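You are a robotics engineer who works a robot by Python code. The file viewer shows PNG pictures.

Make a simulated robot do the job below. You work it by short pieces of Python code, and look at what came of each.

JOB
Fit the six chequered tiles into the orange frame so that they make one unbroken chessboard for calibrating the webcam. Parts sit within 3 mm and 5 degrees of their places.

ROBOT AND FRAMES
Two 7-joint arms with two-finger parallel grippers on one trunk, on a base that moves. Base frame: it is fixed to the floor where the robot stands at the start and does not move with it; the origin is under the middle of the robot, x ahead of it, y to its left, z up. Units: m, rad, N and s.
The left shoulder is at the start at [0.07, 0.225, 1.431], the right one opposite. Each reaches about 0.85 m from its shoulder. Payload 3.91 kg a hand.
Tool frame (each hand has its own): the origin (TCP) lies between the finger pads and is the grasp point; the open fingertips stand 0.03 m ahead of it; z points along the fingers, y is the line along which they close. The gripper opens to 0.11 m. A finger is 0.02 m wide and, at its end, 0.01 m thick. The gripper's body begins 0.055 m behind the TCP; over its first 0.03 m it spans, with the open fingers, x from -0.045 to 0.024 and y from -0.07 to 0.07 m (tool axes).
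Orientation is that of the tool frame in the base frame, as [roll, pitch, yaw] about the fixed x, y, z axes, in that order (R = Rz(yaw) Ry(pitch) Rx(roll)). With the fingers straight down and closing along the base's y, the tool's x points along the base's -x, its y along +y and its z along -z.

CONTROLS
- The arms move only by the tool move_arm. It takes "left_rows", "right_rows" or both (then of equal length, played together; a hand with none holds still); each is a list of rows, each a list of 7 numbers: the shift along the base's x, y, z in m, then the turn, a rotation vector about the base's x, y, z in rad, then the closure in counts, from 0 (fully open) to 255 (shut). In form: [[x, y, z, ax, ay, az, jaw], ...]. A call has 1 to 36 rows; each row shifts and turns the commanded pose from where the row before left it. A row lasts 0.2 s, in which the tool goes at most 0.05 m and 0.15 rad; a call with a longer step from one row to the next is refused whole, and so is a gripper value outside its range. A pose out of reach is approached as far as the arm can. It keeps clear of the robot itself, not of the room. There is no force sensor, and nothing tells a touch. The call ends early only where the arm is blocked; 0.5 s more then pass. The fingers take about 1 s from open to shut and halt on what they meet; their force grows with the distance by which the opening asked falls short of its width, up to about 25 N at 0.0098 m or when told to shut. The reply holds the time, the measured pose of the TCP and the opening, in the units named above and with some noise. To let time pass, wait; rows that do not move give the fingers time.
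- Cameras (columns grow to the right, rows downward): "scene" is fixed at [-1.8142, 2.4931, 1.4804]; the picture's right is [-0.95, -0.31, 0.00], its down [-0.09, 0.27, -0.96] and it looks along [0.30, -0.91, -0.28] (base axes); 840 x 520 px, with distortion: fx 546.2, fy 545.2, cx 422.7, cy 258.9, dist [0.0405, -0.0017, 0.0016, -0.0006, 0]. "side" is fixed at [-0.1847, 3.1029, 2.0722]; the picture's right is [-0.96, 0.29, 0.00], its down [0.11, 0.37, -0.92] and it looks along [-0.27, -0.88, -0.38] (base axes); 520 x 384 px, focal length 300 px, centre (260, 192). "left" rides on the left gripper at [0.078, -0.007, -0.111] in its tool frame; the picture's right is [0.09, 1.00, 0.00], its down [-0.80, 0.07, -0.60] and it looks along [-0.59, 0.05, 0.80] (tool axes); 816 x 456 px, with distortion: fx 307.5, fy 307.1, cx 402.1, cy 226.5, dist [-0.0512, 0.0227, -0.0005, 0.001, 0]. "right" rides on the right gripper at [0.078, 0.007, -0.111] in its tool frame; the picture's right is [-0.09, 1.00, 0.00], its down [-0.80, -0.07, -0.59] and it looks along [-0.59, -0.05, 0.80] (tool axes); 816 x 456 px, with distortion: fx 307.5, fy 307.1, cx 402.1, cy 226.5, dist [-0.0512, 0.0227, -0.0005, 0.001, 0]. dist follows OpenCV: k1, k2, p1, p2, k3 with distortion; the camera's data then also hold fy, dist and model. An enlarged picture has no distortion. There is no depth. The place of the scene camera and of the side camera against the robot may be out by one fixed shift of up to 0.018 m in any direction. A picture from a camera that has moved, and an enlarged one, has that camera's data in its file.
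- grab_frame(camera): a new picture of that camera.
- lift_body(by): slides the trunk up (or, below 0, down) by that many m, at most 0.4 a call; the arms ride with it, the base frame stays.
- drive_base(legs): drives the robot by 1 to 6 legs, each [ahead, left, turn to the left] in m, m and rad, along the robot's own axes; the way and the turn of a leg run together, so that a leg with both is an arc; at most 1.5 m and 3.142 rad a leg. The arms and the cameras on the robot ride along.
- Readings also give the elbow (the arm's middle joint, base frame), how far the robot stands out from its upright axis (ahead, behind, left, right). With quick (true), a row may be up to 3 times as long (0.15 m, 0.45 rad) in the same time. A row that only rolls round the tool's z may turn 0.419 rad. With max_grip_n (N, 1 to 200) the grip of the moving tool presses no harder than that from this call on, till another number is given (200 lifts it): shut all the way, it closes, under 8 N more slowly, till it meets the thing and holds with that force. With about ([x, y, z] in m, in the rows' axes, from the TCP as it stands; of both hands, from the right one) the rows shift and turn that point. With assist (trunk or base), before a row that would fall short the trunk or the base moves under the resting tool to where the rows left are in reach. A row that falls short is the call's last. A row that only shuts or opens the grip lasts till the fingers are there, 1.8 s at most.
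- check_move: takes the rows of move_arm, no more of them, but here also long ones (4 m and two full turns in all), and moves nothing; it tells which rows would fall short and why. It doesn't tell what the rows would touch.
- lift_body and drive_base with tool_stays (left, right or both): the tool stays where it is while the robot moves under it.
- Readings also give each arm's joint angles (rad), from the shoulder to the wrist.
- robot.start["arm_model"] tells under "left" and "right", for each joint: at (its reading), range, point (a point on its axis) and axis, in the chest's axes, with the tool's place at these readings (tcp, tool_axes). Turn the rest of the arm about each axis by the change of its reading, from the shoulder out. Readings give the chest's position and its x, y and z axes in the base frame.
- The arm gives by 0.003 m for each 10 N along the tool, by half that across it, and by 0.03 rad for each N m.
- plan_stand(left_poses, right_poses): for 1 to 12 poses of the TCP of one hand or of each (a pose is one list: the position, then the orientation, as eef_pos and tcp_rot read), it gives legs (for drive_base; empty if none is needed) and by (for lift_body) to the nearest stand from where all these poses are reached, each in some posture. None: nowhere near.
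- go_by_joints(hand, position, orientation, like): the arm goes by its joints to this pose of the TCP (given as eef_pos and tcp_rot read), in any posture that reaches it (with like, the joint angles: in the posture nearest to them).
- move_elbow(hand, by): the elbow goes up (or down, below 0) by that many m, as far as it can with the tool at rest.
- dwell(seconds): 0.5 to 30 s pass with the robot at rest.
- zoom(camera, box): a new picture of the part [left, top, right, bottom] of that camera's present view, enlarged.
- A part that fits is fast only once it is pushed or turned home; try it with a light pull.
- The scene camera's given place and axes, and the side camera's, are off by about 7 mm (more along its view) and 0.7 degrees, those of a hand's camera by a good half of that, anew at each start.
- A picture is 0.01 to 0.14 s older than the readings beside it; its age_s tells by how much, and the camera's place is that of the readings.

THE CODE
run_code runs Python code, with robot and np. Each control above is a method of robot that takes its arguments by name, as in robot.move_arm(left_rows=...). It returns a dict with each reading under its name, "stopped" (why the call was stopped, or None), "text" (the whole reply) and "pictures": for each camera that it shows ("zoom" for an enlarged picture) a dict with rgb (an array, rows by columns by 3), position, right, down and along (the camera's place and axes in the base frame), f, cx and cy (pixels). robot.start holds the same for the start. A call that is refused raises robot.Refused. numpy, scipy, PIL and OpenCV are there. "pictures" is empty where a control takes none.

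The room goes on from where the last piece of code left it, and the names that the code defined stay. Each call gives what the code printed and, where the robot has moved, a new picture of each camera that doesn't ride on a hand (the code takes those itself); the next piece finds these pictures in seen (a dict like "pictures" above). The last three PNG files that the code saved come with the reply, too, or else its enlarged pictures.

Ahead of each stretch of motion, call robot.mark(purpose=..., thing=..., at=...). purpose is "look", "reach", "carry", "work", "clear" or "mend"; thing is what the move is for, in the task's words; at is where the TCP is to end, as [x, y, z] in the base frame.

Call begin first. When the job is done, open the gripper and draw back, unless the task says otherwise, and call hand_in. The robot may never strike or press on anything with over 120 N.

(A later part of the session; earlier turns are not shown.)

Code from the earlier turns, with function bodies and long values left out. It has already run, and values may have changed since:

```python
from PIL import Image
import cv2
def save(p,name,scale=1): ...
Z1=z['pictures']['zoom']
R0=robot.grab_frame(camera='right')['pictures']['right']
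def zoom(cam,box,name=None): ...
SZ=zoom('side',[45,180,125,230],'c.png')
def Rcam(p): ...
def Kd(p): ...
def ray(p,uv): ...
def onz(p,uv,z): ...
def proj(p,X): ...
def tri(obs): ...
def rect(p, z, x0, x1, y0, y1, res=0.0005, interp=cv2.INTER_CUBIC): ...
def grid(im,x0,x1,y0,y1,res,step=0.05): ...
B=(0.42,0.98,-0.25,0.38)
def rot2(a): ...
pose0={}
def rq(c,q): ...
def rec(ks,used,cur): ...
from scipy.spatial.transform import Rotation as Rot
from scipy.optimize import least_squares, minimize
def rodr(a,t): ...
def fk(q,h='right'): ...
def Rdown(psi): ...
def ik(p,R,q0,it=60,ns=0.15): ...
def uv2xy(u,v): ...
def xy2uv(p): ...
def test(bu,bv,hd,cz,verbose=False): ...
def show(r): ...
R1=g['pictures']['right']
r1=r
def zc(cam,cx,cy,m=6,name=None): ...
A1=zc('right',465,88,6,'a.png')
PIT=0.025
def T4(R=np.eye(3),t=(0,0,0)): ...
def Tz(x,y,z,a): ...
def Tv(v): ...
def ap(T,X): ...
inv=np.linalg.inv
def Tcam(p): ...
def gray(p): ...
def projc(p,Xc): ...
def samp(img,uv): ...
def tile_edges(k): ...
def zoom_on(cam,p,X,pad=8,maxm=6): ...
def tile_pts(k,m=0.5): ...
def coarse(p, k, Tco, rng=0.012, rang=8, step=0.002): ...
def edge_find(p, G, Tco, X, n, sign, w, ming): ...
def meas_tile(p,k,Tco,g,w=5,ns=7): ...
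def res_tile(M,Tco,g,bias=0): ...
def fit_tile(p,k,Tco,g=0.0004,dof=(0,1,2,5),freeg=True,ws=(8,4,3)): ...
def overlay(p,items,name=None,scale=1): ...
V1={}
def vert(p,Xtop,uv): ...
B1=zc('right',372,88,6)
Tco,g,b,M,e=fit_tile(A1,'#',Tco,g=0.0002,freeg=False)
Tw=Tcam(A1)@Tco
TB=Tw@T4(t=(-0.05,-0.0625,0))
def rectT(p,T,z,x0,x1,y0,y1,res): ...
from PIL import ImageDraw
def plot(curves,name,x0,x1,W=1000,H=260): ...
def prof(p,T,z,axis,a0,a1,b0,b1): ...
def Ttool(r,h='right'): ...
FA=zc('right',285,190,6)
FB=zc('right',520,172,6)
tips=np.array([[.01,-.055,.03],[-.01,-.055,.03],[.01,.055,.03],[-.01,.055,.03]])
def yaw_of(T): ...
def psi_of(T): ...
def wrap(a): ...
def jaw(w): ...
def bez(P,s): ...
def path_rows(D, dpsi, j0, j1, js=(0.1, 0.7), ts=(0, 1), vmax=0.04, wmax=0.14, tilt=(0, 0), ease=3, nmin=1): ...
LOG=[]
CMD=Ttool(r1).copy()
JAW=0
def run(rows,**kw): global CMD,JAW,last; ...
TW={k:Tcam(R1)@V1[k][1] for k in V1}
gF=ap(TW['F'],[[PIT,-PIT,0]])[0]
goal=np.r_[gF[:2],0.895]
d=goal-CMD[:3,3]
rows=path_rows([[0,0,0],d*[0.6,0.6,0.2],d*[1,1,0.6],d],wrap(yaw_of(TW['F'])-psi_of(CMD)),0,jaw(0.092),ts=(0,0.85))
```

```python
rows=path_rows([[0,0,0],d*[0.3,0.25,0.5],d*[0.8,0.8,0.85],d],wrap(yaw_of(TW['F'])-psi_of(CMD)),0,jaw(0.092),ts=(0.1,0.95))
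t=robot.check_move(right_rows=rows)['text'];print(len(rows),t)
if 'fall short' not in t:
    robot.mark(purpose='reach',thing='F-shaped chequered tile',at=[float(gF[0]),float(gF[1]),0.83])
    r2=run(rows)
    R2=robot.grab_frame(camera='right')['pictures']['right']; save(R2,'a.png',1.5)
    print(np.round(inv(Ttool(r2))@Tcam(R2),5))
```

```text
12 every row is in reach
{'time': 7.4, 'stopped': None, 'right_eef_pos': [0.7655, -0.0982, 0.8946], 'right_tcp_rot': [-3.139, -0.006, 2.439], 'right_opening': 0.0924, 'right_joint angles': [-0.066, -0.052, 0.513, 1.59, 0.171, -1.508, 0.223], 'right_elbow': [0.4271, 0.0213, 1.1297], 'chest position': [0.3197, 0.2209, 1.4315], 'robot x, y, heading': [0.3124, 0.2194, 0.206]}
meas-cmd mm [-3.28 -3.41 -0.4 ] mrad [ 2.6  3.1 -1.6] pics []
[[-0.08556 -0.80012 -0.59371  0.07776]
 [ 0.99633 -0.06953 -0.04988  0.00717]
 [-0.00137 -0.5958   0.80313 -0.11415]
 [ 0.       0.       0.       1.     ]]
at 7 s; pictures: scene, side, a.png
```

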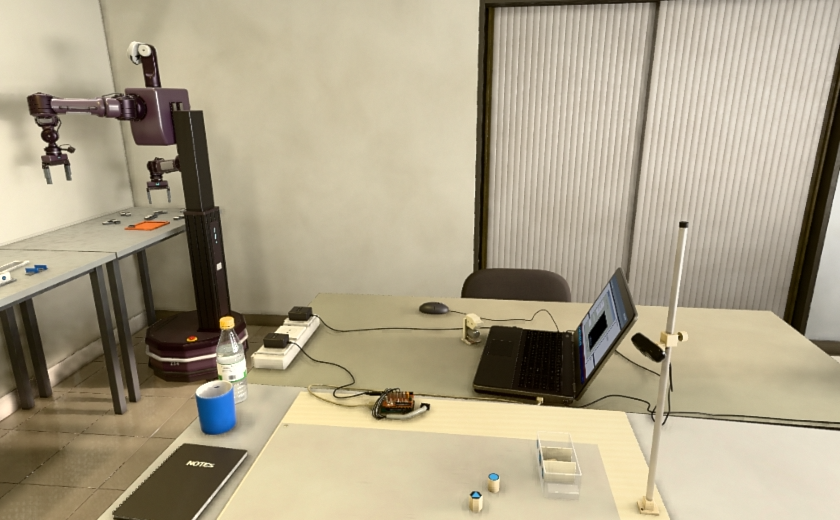

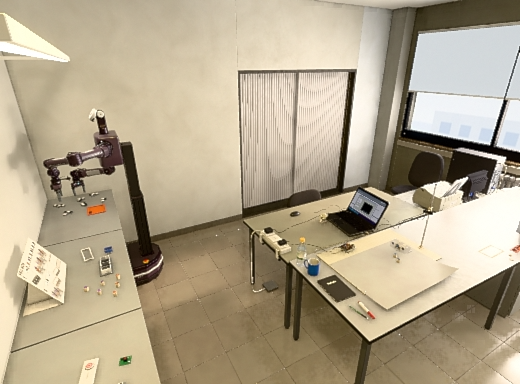

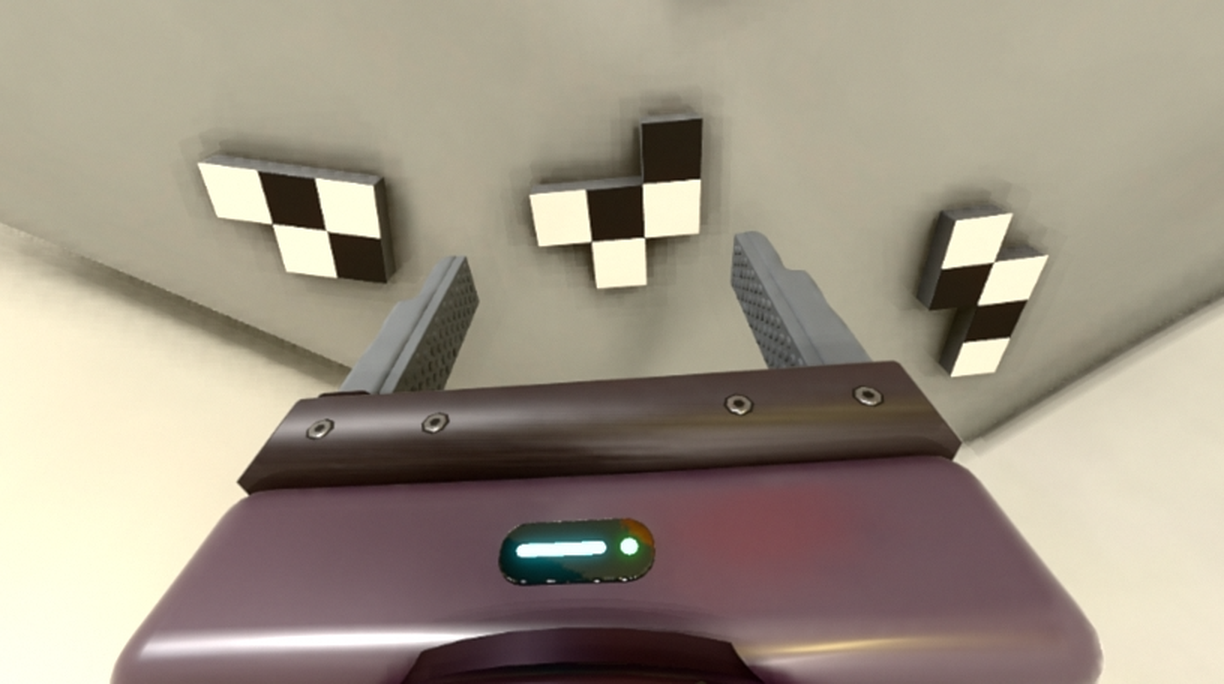

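```python
G0=0.00021
def see_tile(R,k,Tw,rng=0.01,rang=4,dof=(0,1,2,5),freeg=False,Tco=None):
    if Tco is None: Tco=inv(Tcam(R))@Tw
    if rng>0: Tco=coarse(R,k,Tco,rng=rng,rang=rang,step=0.002 if rng<0.015 else 0.003)
    p=zoom_on('right',R,ap(Tcam(R)@Tco,tile_pts(k)))
    if rng>0: Tco=coarse(p,k,Tco,rng=0.002,rang=2)
    Tco,g,b,M,e=fit_tile(p,k,Tco,g=G0,dof=dof,freeg=freeg)
    Tw=Tcam(R)@Tco
    print(k,np.round(Tw[:3,3],4),np.degrees(yaw_of(Tw)).round(2),'tilt',np.round(Tw[:2,2]*1000,1),'g',round(g*1000,3),'bias',round(b,2),len(M['X']),round(e,3))
    return M,Tco
TW['N']=Tz(*pose0['N'][0],0.807,pose0['N'][1])
V2={}
for k in 'FPN': V2[k]=see_tile(R2,k,TW[k],rng=0.024 if k=='N' else 0.01,rang=8,freeg=True)
for k in 'FPN': see_tile(R2,k,Tcam(R2)@V2[k][1],rng=0,dof=range(6),freeg=True)
FA2=zc('right',300,188,6);FB2=zc('right',502,172,6)
save(FA2,'a.png',1.6);save(FB2,'b.png',1.6);save(V2['F'][0]['p'],'c.png',1.5)
```

```text
F [ 0.7663 -0.0579  0.8093] -40.16 tilt [0. 0.] g 0.23 bias 0.18 112 0.059
P [ 0.6815 -0.1761  0.809 ] 36.54 tilt [ 0. -0.] g 0.236 bias 0.18 105 0.167
N [ 0.9738 -0.0061  0.8096] -36.38 tilt [-0.  0.] g 0.151 bias 0.12 109 0.092
F [ 0.7663 -0.0579  0.8094] -40.16 tilt [ 0.5 -0.4] g 0.23 bias 0.18 112 0.065
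P [ 0.6815 -0.1759  0.8094] 36.6 tilt [-1.4 -5.6] g 0.215 bias 0.19 105 0.099
N [ 0.9737 -0.006   0.8096] -36.36 tilt [-0.3 -2.3] g 0.175 bias 0.14 109 0.071
at 7 s; pictures: a.png, b.png, c.png
```

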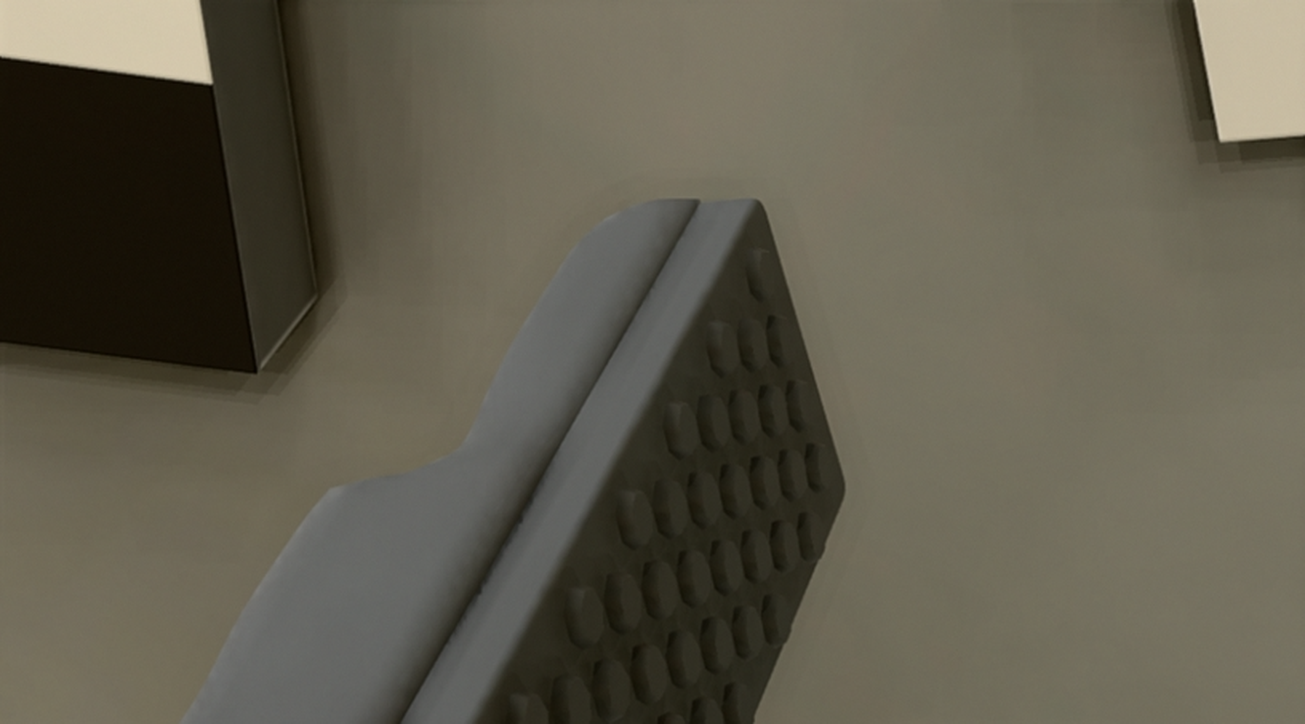

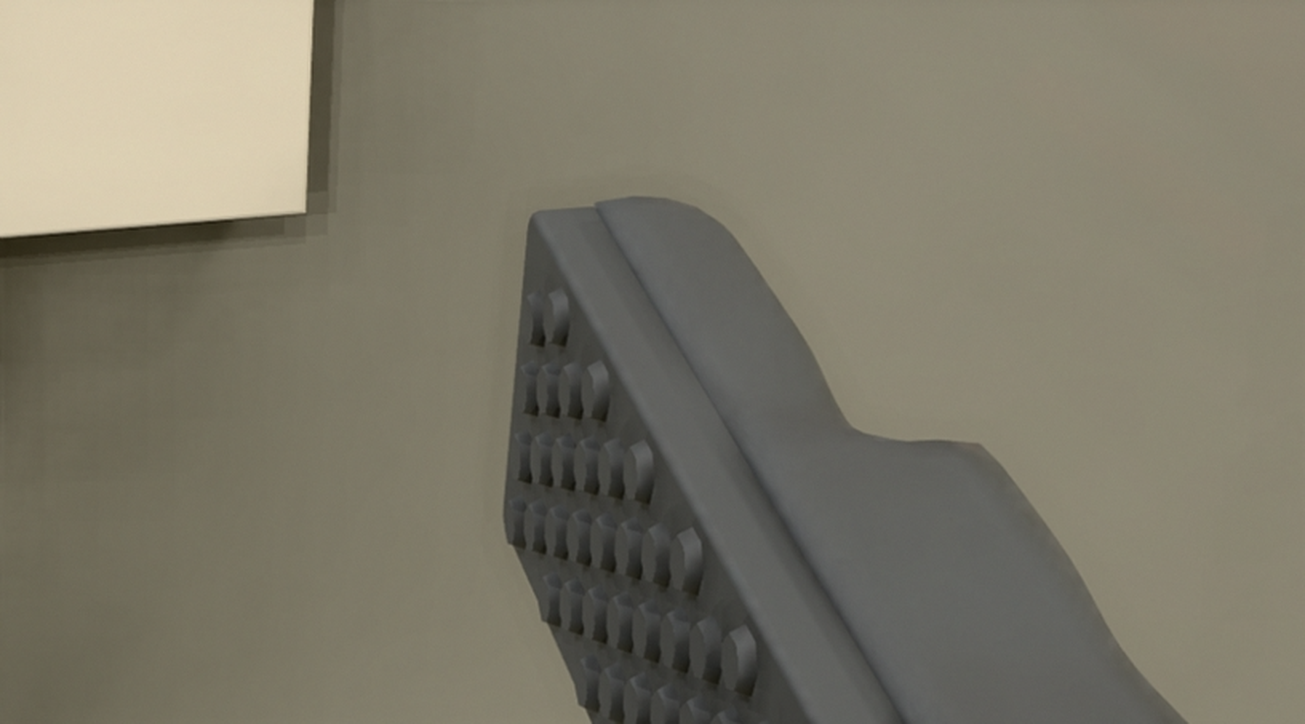

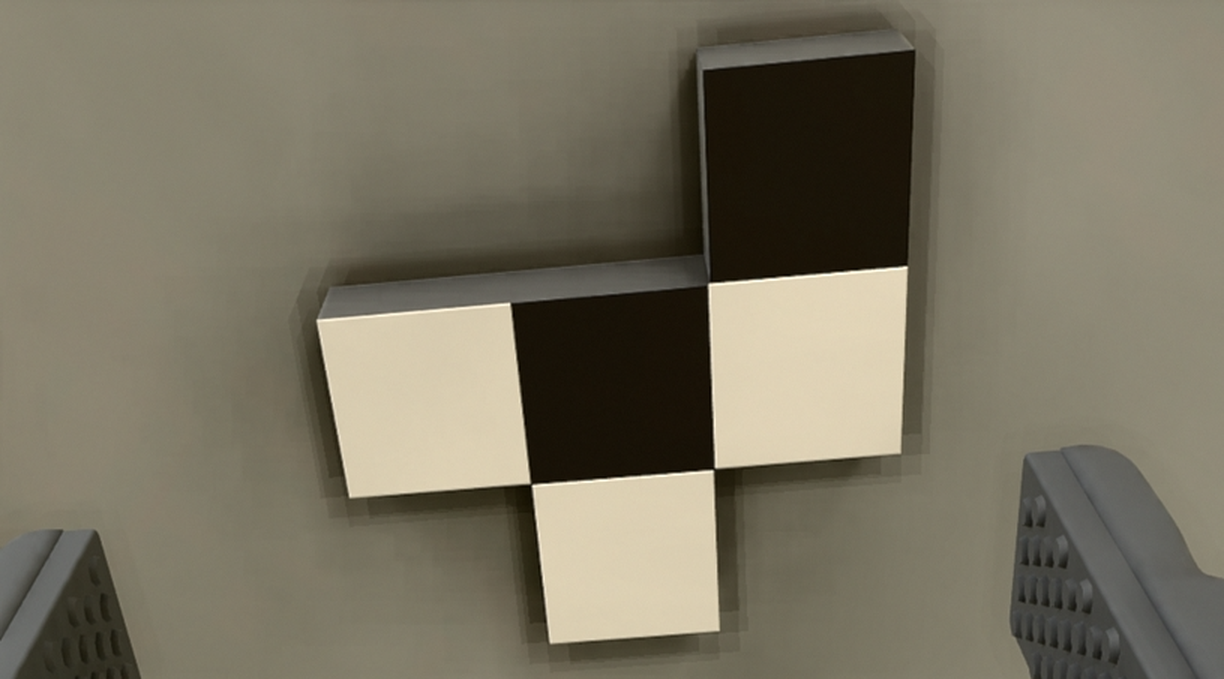

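```python
Rs=[ (inv(Ttool(rr))@Tcam(pp))[:3,:3] for rr,pp in((robot.start,R0),(r1,R1),(r2,R2))]
RN=Rot.from_matrix(Rs).mean().as_matrix(); print(np.round(RN,4))
TN=T4(RN,(0.078,0.007,-0.111))
def line_pts(p,a,b,w=4,n=12):
    G=gray(p);a=np.array(a,float);b=np.array(b,float);t=(b-a)/np.linalg.norm(b-a);nn=np.array([t[1],-t[0]])
    u=a+np.linspace(0,1,n)[:,None]*(b-a); s=np.arange(-w,w+.01,.25)
    pr=sum(samp(G,u[:,None]+s[None,:,None]*nn+k*t) for k in (-1,0,1))
    D=np.abs(pr[:,4:]-pr[:,:-4]); return u+nn*s[2:-2][D.argmax(1)][:,None]
FL=[]  # picture, side, opening, kind, points
def addf(p,side,w,tip,far,near):
    for kind,l in(('tip',tip),('far',far),('near',near)):
        if l: FL.append((p,side,w,kind,line_pts(p,*(np.array(l)/1.6))))
addf(FA,-1,0.11,[(760,228),(832,448)],[(826,517),(745,688)],[(695,197),(732,194)])
addf(FB,1,0.11,[(522,230),(491,480)],None,[(542,198),(584,194)])
addf(FA2,-1,0.0923,[(770,230),(836,455)],[(812,580),(760,705)],[(705,201),(745,199)])
addf(FB2,1,0.0923,[(527,240),(506,495)],None,[(545,210),(590,207)])
def fres(x,T0=None):
    Ttc=T4(Rot.from_rotvec(x[3:6]).as_matrix()@RN,TN[:3,3]+x[:3]); de,a=x[6:8]; out=[]
    for p,s,w,kind,uv in FL:
        y=s*(w/2+de)
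        L={'tip':[[-a,y,.03],[a,y,.03]],'far':[[-a,y,.03],[-a,y,0]],'near':[[a,y,.03],[a,y+s*.005,.03]]}[kind]
        u=projc(p,ap(inv(Ttc),L));t=u[1]-u[0];t/=np.linalg.norm(t)
        out.append((uv-u[0])@[t[1],-t[0]])
    return np.concatenate(out)
for sr,sd in((0.002,1e-2),(0.01,1e-2),(0.002,1e-5)):
    s=least_squares(lambda x:np.r_[fres(x)/3,x[3:6]/sr*.3,(x[6]-0.0006)/sd*.3],np.r_[np.zeros(6),0.0005,0.01],x_scale=1e-3)
    print(np.round(s.x*1000,2),np.abs(fres(s.x)).mean())
```

```text
[[-8.770e-02 -8.011e-01 -5.921e-01]
 [ 9.962e-01 -7.050e-02 -5.210e-02]
 [-1.000e-04 -5.944e-01  8.042e-01]]
[-1.77  0.62 -4.7  -0.04 -0.16 -0.11 -0.02  9.57] 0.1764281835900013
[-1.68  0.63 -4.65  0.02 -0.86 -0.08 -0.02  9.57] 0.17609810510288557
[-0.81  0.46 -6.46 -1.27 -0.44 -0.67  0.6   9.67] 0.4053268303190849
at 7 s; pictures: none, as the robot has not moved
```

```python
TC=T4(RN,TN[:3,3]+np.array([-1.4,0.55,-5.3])*1e-3)   # camera in the tool frame
GR={'F':((1,-1),0,3)}   # grasp centre in cells, yaw of the hand against the tile, width in cells
def grasp_T(k,depth):
    c,a,w=GR[k]; return T4(Rdown(a),(c[0]*PIT,c[1]*PIT,0.03-depth))  # tool in the tile frame
def delta(Trel):
    # Trel: wanted tool pose in the present tool frame -> shift, turn in base axes
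    R=CMD[:3,:3]; return R@Trel[:3,3], R@Rot.from_matrix(Trel[:3,:3]).as_rotvec()
M,Tco=see_tile(R2,'F',Tcam(R2)@V2['F'][1],rng=0,dof=range(6))
d,w=delta(TC@Tco@grasp_T('F',0.0065)); print(d*1000,w*1000)
rows=path_rows([[0,0,0],d*[1,1,0.4],d*[1,1,.7],d],w[2],JAW,JAW,ts=(0,0.6),vmax=0.025,ease=2)
print(len(rows))
r3=run(rows)
R3=robot.grab_frame(camera='right')['pictures']['right']; save(R3,'a.png',1.5)
M,Tco=see_tile(R3,'F',None,Tco=inv(TC)@inv(grasp_T('F',0.0065)),rng=0.006,dof=range(6)); V3={'F':(M,Tco)}
d,w=delta(TC@Tco@grasp_T('F',0.0065)); print(d*1000,w*1000)
save(M['p'],'b.png',1.5)
```

```text
F [ 0.7664 -0.058   0.8092] -40.18 tilt [1.6 0.6] g 0.21 bias 0.17 112 0.075
[  4.71616307   4.35877909 -59.86050198] [-2.13823136 -2.47654758 -0.74427431]
5
{'time': 8.7, 'stopped': None, 'right_eef_pos': [0.7711, -0.0919, 0.8338], 'right_tcp_rot': [-3.141, -0.008, 2.441], 'right_opening': 0.0924, 'right_joint angles': [-0.005, -0.049, 0.527, 1.361, 0.157, -1.333, 0.229], 'right_elbow': [0.4452, 0.0236, 1.1308], 'chest position': [0.3199, 0.2209, 1.4315], 'robot x, y, heading': [0.3124, 0.2194, 0.206]}
meas-cmd mm [-2.39 -1.47 -1.34] mrad [5.4 3.3 1.1] pics []
F [ 0.8215 -0.0591  0.8275] -141.99 tilt [331.6 -64.8] g 0.21 bias 0.35 11 0.021
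[26.2255038  34.39878223 30.83882478] [ -261.03237373   292.96886524 -1787.03385031]
at 9 s; pictures: scene, side, a.png, b.png
```

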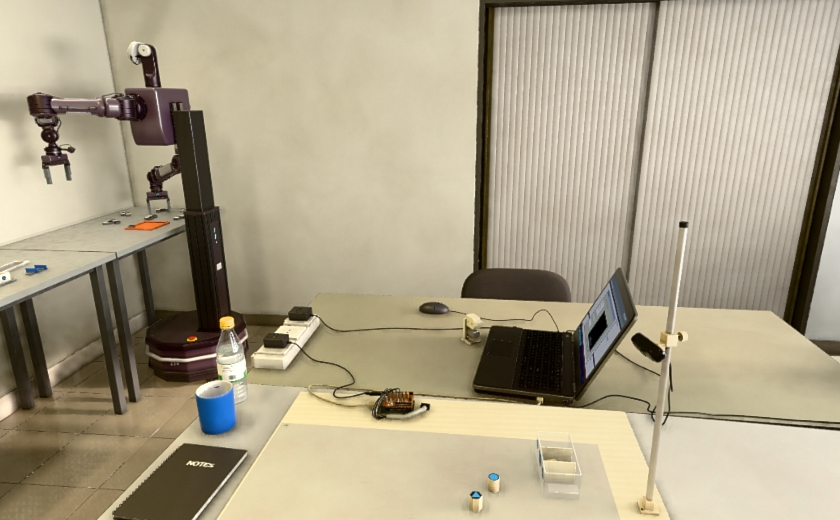

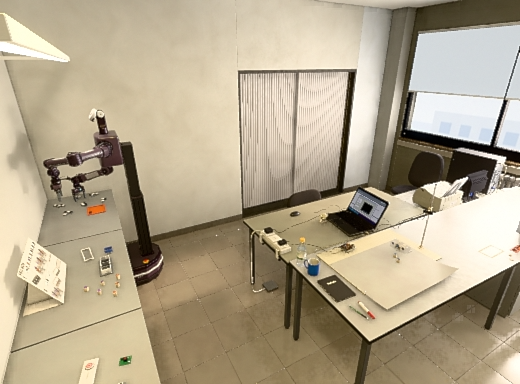

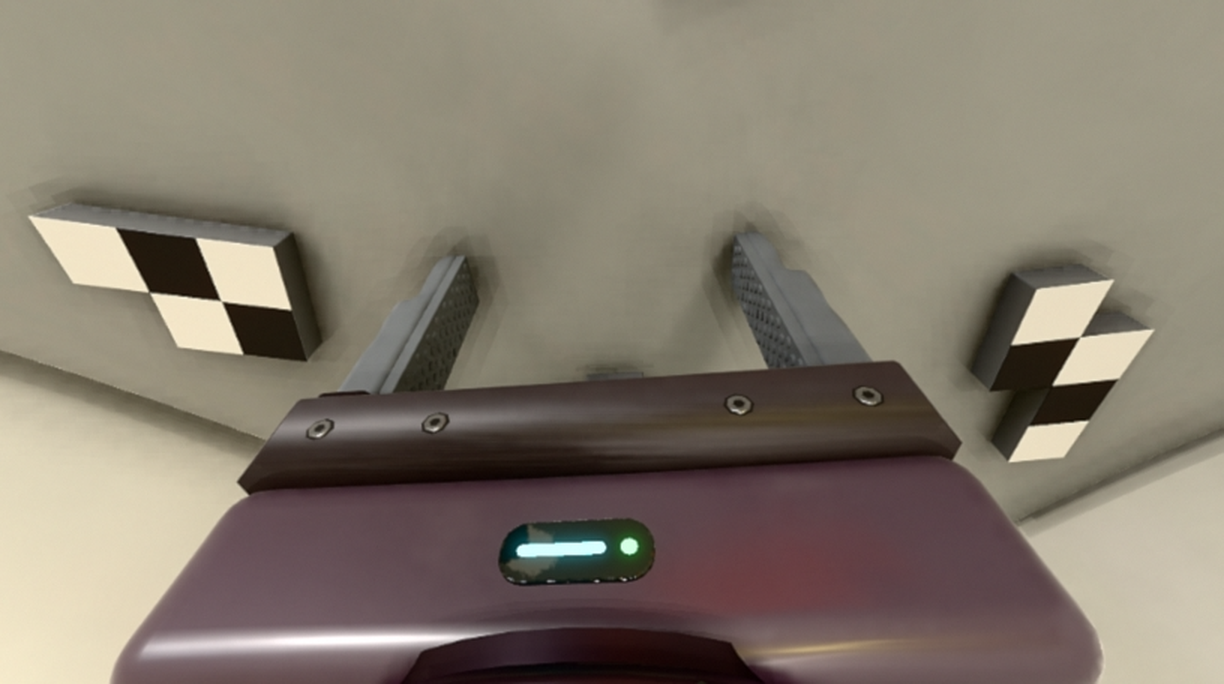

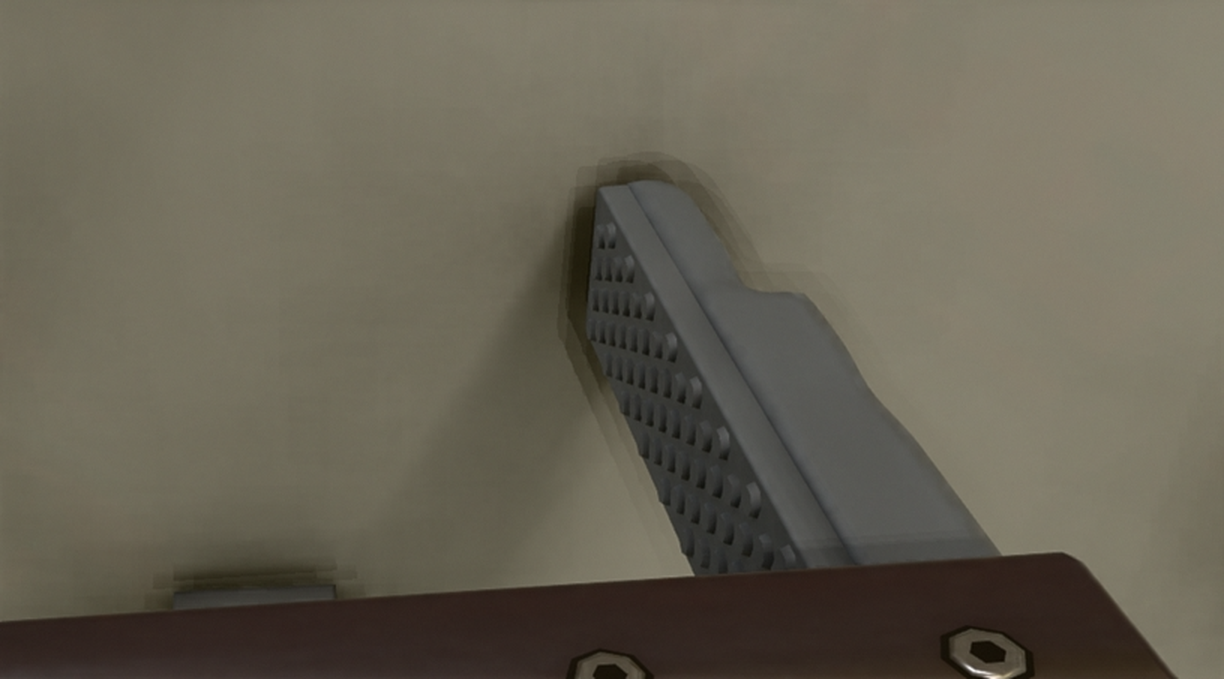

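```python
Z3=zoom('scene',[80,180,220,260],'a.png')
S3=zoom('side',[45,180,125,230]);save(S3,'b.png',1.6)
Image.fromarray(grid(rect(S3,0.83,*B,res=0.0006),*B,0.0006)).save('c.png') if isinstance(B,tuple) else print(type(B))
print(r3['text'])
```

```text
time: 8.7
left_eef_pos: [0.7198, 0.5329, 1.111]
left_tcp_rot: [-3.139, -0.003, -2.934]
left_opening: 0.11
left_joint angles: [1.637, 0.857, -1.833, 1.819, -1.354, -0.01, 2.527]
left_elbow: [0.5007, 0.7078, 1.4383]
right_eef_pos: [0.7711, -0.0919, 0.8338]
right_tcp_rot: [-3.141, -0.008, 2.441]
right_opening: 0.0924
right_joint angles: [-0.005, -0.049, 0.527, 1.361, 0.157, -1.333, 0.229]
right_elbow: [0.4452, 0.0236, 1.1308]
right joints allow a turn about the tool's z of: [1.571, -5.411]
trunk travel left (down, up): [-0.926, 0.014]
robot x, y, heading: [0.3124, 0.2194, 0.206]
stands out: [0.516, 0.265, 0.513, 0.453]
chest position: [0.3199, 0.2209, 1.4315]
chest axes: [[0.9784, 0.2067, -0.0035], [-0.2067, 0.9784, -0.0001], [0.0034, 0.0009, 1.0]]
at 9 s; pictures: a.png, b.png, c.png
```

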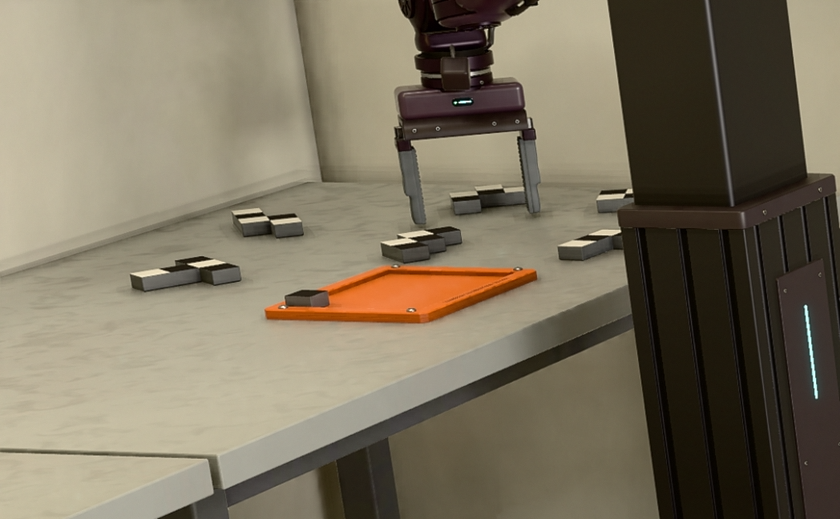

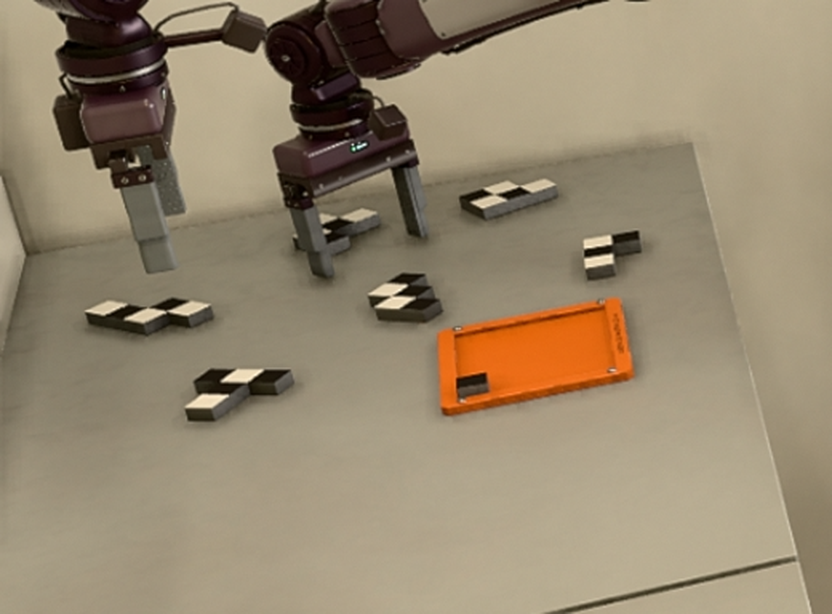

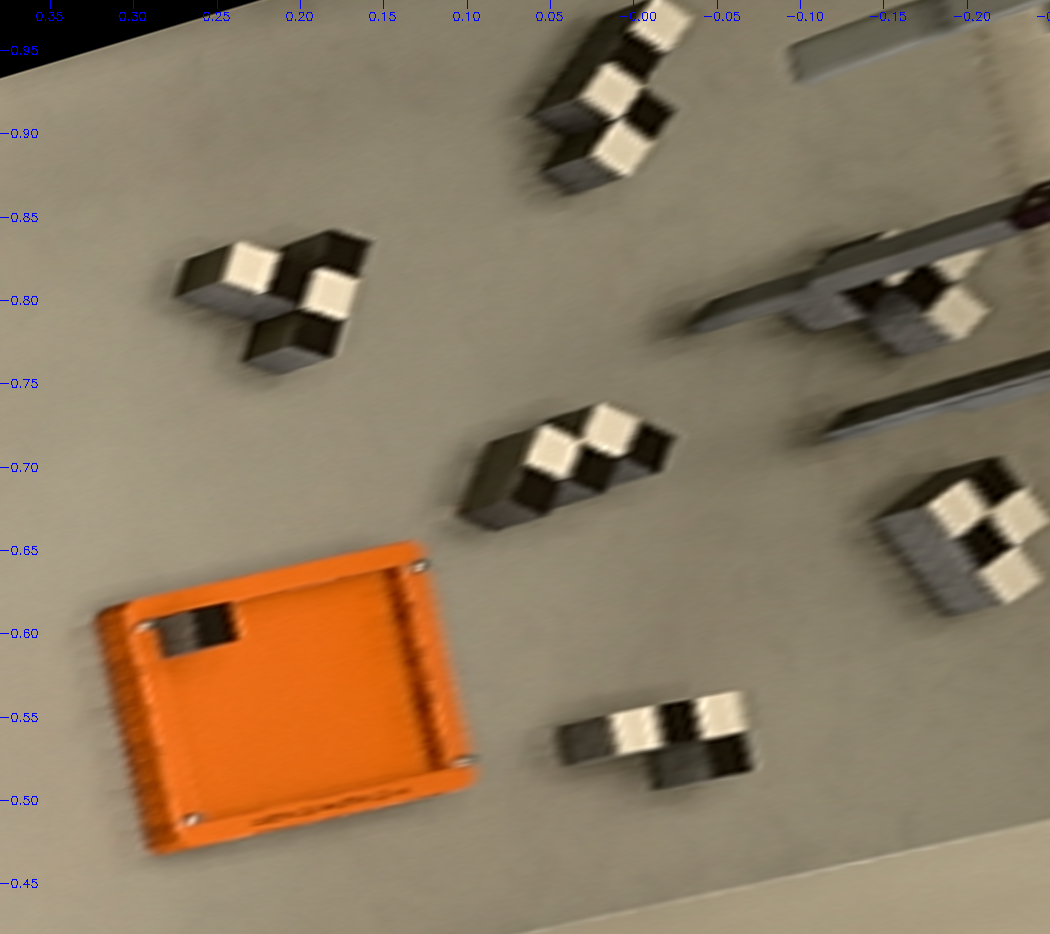

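```python
def Tcw(R): return Tcam(R)@inv(TN)@TC   # corrected camera pose
def onzc(R,uv,z):
    q=dict(R);T=Tcw(R);q['position']=T[:3,3];return onz(q,uv,z)
for q in onzc(R2,np.array([(5,226),(200,310),(345,368),(985,443),(1220,288)])/1.5,0.80): print('edge uv',xy2uv(q))
for q in onzc(R3,np.array([(5,353),(240,440),(1030,520),(1220,428)])/1.5,0.80): print('edge uv',xy2uv(q))
print('near cell bottom edge',onzc(R3,np.array([(588,374.5),(642,372)])/1.5,0.80))
TW['F']=Tcw(R2)@V2['F'][1]
print('was',ap(TW['F'],[[-.0123,-.0123,0],[-.0123,.0123,0]]))
res={}
for nm,old,new in(('scene',Z1,Z3),('side',SZ,S3)):
    Ta=coarse(old,'F',inv(Tcam(old))@Tz(*((0.70,-0.069) if nm=='scene' else (0.757,-0.069)),0.83,np.radians(-40)),rng=0.015,rang=6,step=0.003)
    A=Tcam(old)@Ta
    Tb=coarse(new,'F',inv(Tcam(new))@T4(t=(0.047,-0.067,0))@A,rng=0.015,rang=14,step=0.003)
    Bm=Tcam(new)@Tb
    print(nm,ap(Bm,[[PIT,-PIT,0]])-ap(A,[[PIT,-PIT,0]]),np.degrees(yaw_of(A)),np.degrees(yaw_of(Bm)))
```

```text
edge uv [ 0.4884689  -0.42175786]
edge uv [ 0.57367063 -0.42459868]
edge uv [ 0.65547528 -0.42145199]
edge uv [ 1.05208072 -0.24308358]
edge uv [ 1.03423874 -0.10461198]
edge uv [ 0.54683901 -0.41932768]
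edge uv [ 0.63929332 -0.42496756]
edge uv [ 1.04315756 -0.24335198]
edge uv [ 1.03571458 -0.1522996 ]
near cell bottom edge [[ 0.8054465  -0.13289743  0.8       ]
 [ 0.82100669 -0.11540418  0.8       ]]
was [[ 0.75044539 -0.05988948  0.81461243]
 [ 0.76630968 -0.04108831  0.81461243]]
scene [[ 4.78779744e-02 -6.76140037e-02  1.11022302e-16]] -39.4169642287895 -38.69965529190697
side [[ 0.04487599 -0.06621486  0.        ]] -39.53701738120233 -36.09165454255039
at 9 s; pictures: none, as the robot has not moved
```

```python
d=np.array([0.051,-0.070,0.030])
rows=path_rows([[0,0,0],[0,0,0.03],d*[.6,.6,1.2],d],0.02,JAW,JAW,vmax=0.03,ease=2)
t=robot.check_move(right_rows=rows)['text'];print(len(rows),t)
assert 'fall short' not in t
robot.mark(purpose='mend',thing='F-shaped chequered tile, which has shifted',at=[0.822,-0.163,0.836])
r4=run(rows); print(r4['stands out'])
R4=robot.grab_frame(camera='right')['pictures']['right']; save(R4,'a.png',1.5)
M,Tco=see_tile(R4,'F',None,Tco=inv(TC)@inv(grasp_T('F',0.0065-0.03)),rng=0.014,rang=8); 
M,Tco=see_tile(R4,'F',None,Tco=Tco,rng=0,dof=range(6)); V4={'F':(M,Tco)}
d,w=delta(TC@Tco@grasp_T('F',0.0065)); print(d*1000,w*1000)
overlay(M['p'],[(M['uv'],(255,0,0))],'b.png')
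```

```text
5 every row is in reach
{'time': 10.3, 'stopped': None, 'right_eef_pos': [0.8216, -0.1604, 0.8649], 'right_tcp_rot': [3.141, 0.0, 2.459], 'right_opening': 0.0924, 'right_joint angles': [0.161, 0.094, 0.628, 1.211, 0.096, -1.391, 0.162], 'right_elbow': [0.5022, -0.0101, 1.1396], 'chest position': [0.3201, 0.2204, 1.4316], 'robot x, y, heading': [0.3124, 0.2194, 0.206]}
meas-cmd mm [-2.89  0.03 -0.24] mrad [ 1.2 -3.6 -0.9] pics []
[0.516, 0.265, 0.513, 0.531]
F [ 0.8195 -0.1324  0.8071] -41.66 tilt [0.3 1.1] g 0.21 bias 0.17 112 0.103
F [ 0.8196 -0.1324  0.8071] -41.7 tilt [2.9 2.3] g 0.21 bias 0.17 112 0.065
[  2.00433262  -7.70410594 -29.69248977] [ -1.39700076   2.55267084 -46.04838718]
at 10 s; pictures: scene, side, a.png, b.png
```

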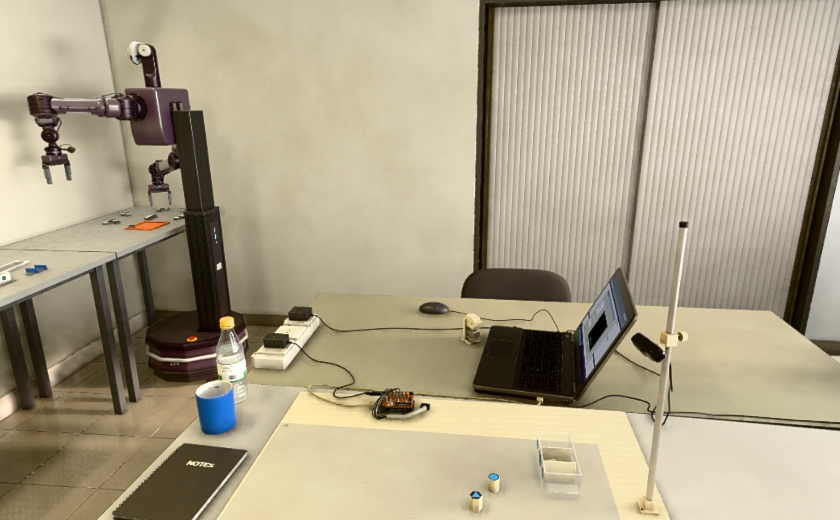

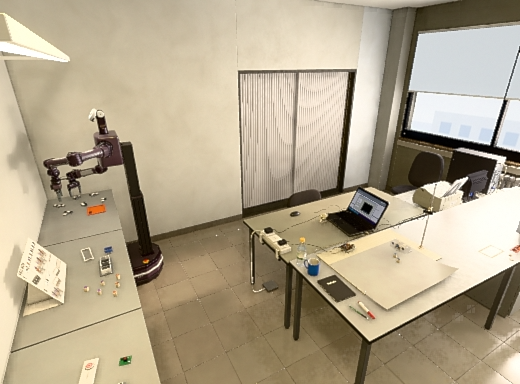

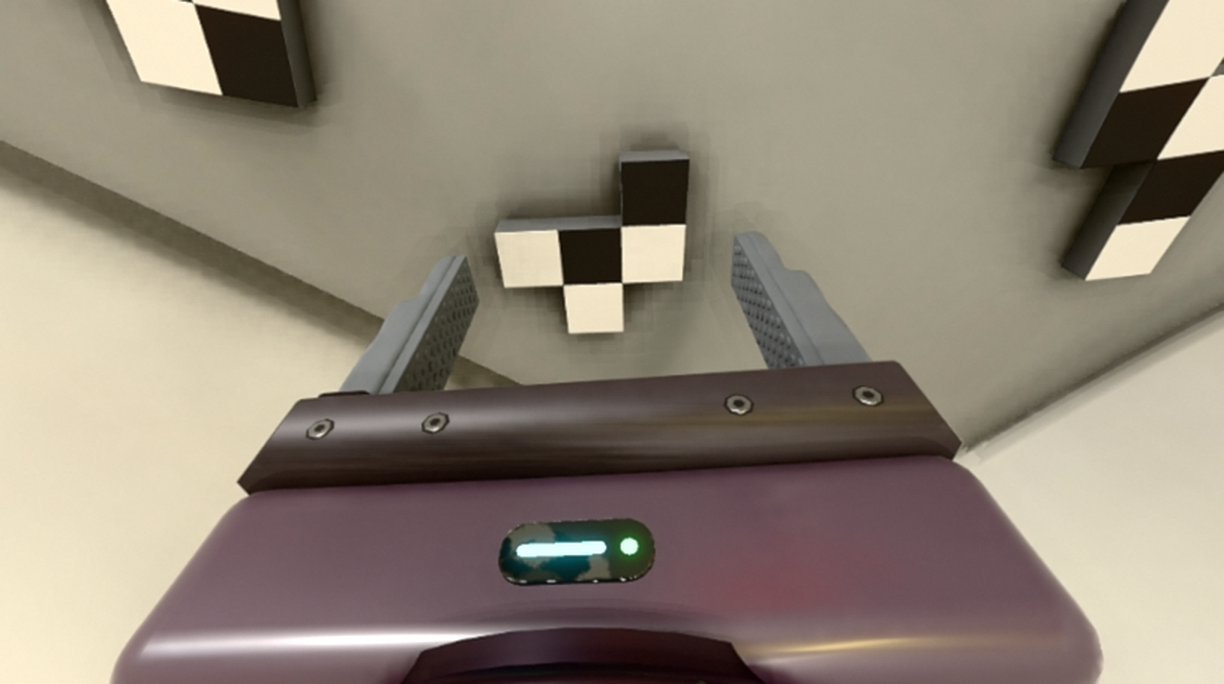

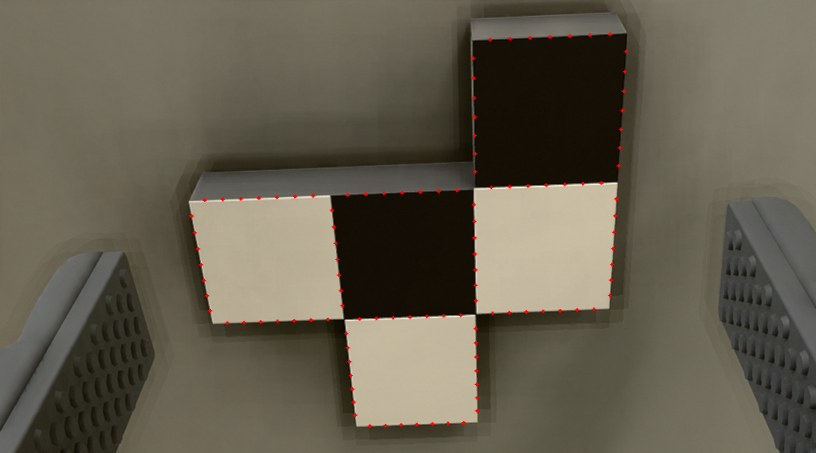

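```python
def look(name=None):
    R=robot.grab_frame(camera='right')['pictures']['right']
    if name: save(R,name,1.5)
    return R
def inhand(R,k,Tco,rng=0.003,dof=range(6)):
    M,Tco=see_tile(R,k,None,Tco=Tco,rng=rng,rang=2,dof=dof)
    Tg=inv(TC@Tco); c,a,w=GR[k]
    print('   tool in tile: off mm',np.round((Tg[:2,3]-np.array(c)*PIT)*1000,2),'depth',round((0.03-Tg[2,3])*1000,2),'rot mrad',np.round(Rot.from_matrix(Tg[:3,:3]@Rdown(a).T).as_rotvec()*1000,1))
    return M,Tco
rows=path_rows([[0,0,0],d*[1,1,0.3],d*[1,1,.6],d],w[2],JAW,JAW,ts=(0,0.6),vmax=0.02,ease=2)
robot.mark(purpose='reach',thing='F-shaped chequered tile',at=[0.823,-0.169,0.836])
r5=run(rows)
R5=look()
M,Tco=inhand(R5,'F',inv(TC)@inv(grasp_T('F',0.0065)))
d,w=delta(TC@Tco@grasp_T('F',0.0065)); print(d*1000,w*1000)
if len(M['X'])>70 and np.abs(d).max()<0.0015:
    r6=run([[0,0,0,0,0,0,255]],max_grip_n=15)
    R6=look('a.png'); M,Tco=inhand(R6,'F',Tco); HF=Tco
    save(zc('right',322,188,6),'b.png',1.6); save(zc('right',478,172,6),'c.png',1.6)
else: save(R5,'a.png',1.5)
```

```text
{'time': 11.4, 'stopped': None, 'right_eef_pos': [0.8216, -0.1693, 0.8347], 'right_tcp_rot': [-3.14, -0.001, 2.417], 'right_opening': 0.0924, 'right_joint angles': [0.202, 0.12, 0.651, 1.065, 0.099, -1.295, 0.176], 'right_elbow': [0.5125, -0.018, 1.1422], 'chest position': [0.3201, 0.2204, 1.4315], 'robot x, y, heading': [0.3124, 0.2194, 0.206]}
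meas-cmd mm [-4.9  -1.17 -0.75] mrad [ 0.1 -1.4  3.2] pics []
F [ 0.8198 -0.1339  0.8083] -41.67 tilt [ 2.  -2.5] g 0.21 bias 0.18 112 0.074
   tool in tile: off mm [-0.87 -1.71] depth 6.67 rot mrad [-2.1 -0.8  4. ]
[1.79186043 0.69152949 0.16752079] [ 2.05278252 -0.7863387  -4.02442803]
at 11 s; pictures: scene, side, a.png
```

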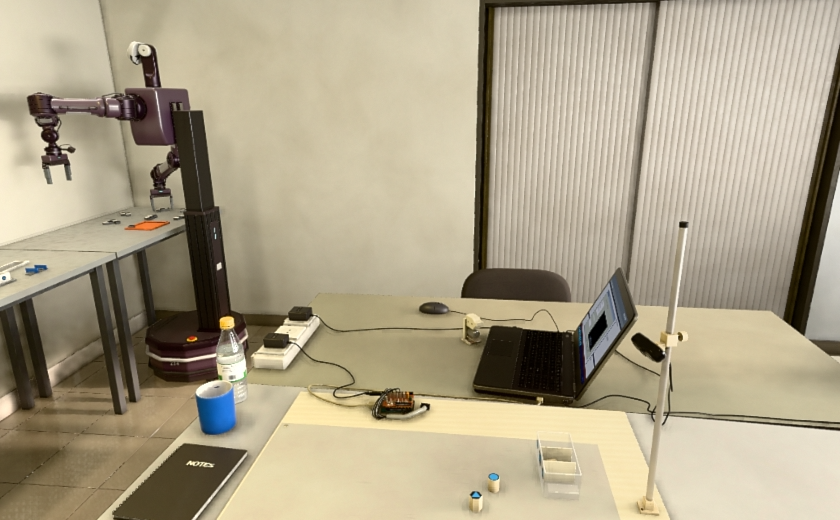

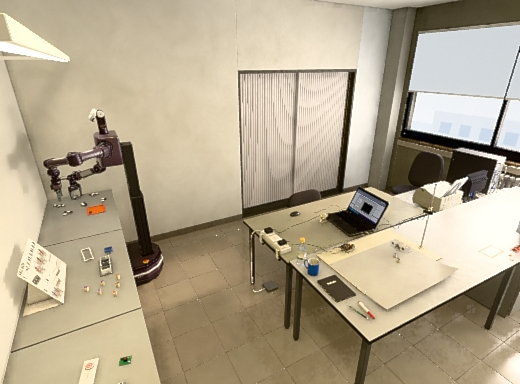

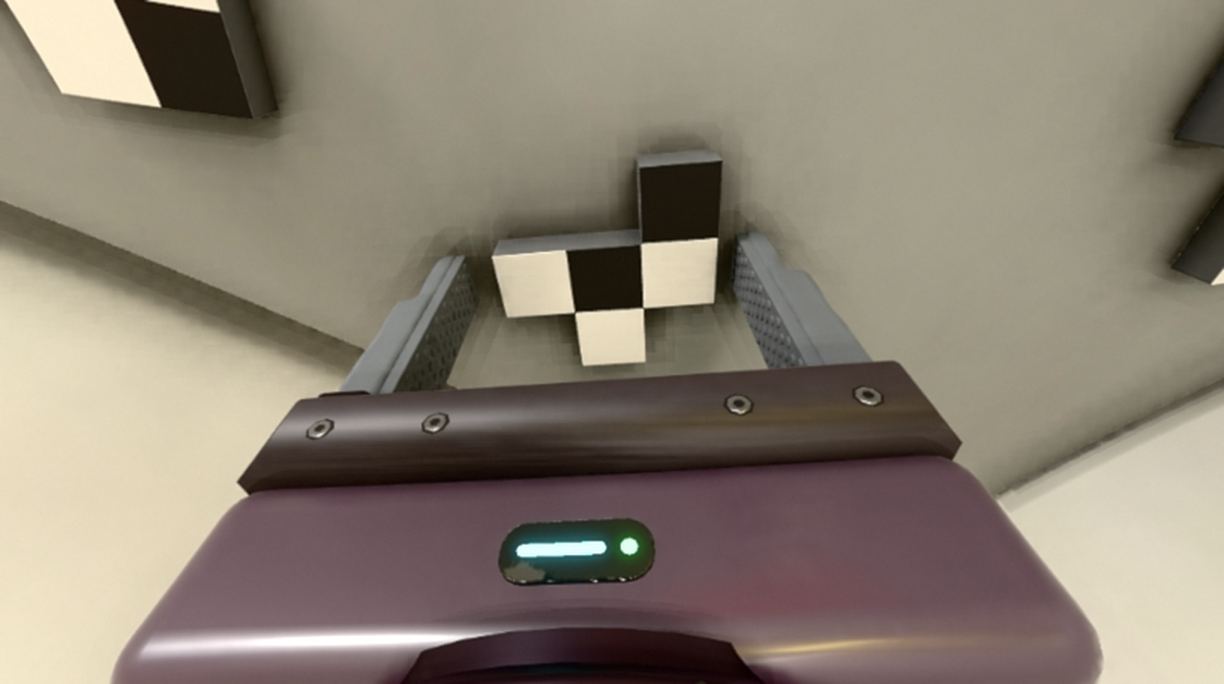

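```python
TW['P']=Tcam(R2)@V2['P'][1]
Mp5,Tp5=see_tile(R5,'P',TW['P'],rng=0.004,rang=2,dof=range(6))
r6=run([[d[0],d[1],0,0,0,w[2],JAW],[0,0,0,0,0,0,255]],max_grip_n=15)
R6=look('a.png'); M,Tco=inhand(R6,'F',Tco); HF=Tco
Mp6,Tp6=see_tile(R6,'P',None,Tco=Tp5,rng=0.003,rang=2,dof=range(6))
print('moved',delta(TC@Tp5@inv(Tp6)@inv(TC)))
FA3=zc('right',322,188,6);FB3=zc('right',478,172,6)
save(FA3,'b.png',1.6); save(FB3,'c.png',1.6)
```

```text
P [ 0.6809 -0.1775  0.809 ] 36.35 tilt [  1.5 -10.2] g 0.21 bias 0.16 37 0.033
{'time': 12.8, 'stopped': None, 'right_eef_pos': [0.8238, -0.1685, 0.8354], 'right_tcp_rot': [-3.141, -0.003, 2.408], 'right_opening': 0.0739, 'right_joint angles': [0.206, 0.12, 0.649, 1.061, 0.105, -1.295, 0.182], 'right_elbow': [0.5155, -0.0161, 1.145], 'chest position': [0.3216, 0.2209, 1.4305], 'robot x, y, heading': [0.3124, 0.2194, 0.206]}
meas-cmd mm [-4.49 -1.06 -0.05] mrad [ 2.2 -0.6 -1.8] pics []
F [ 0.8197 -0.1328  0.8061] -42.01 tilt [-0.9 -1.2] g 0.21 bias 0.18 98 0.084
   tool in tile: off mm [0.02 0.37] depth 6.91 rot mrad [-3.3  1.6 -0.8]
P [ 0.6809 -0.1762  0.8069] 36.25 tilt [ 3.1 -8. ] g 0.21 bias 0.17 39 0.053
moved (array([1.66220734e-03, 9.59963062e-04, 1.69902612e-05]), array([ 0.00159287, -0.00187139, -0.00898427]))
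at 13 s; pictures: scene, side, a.png, b.png, c.png
```

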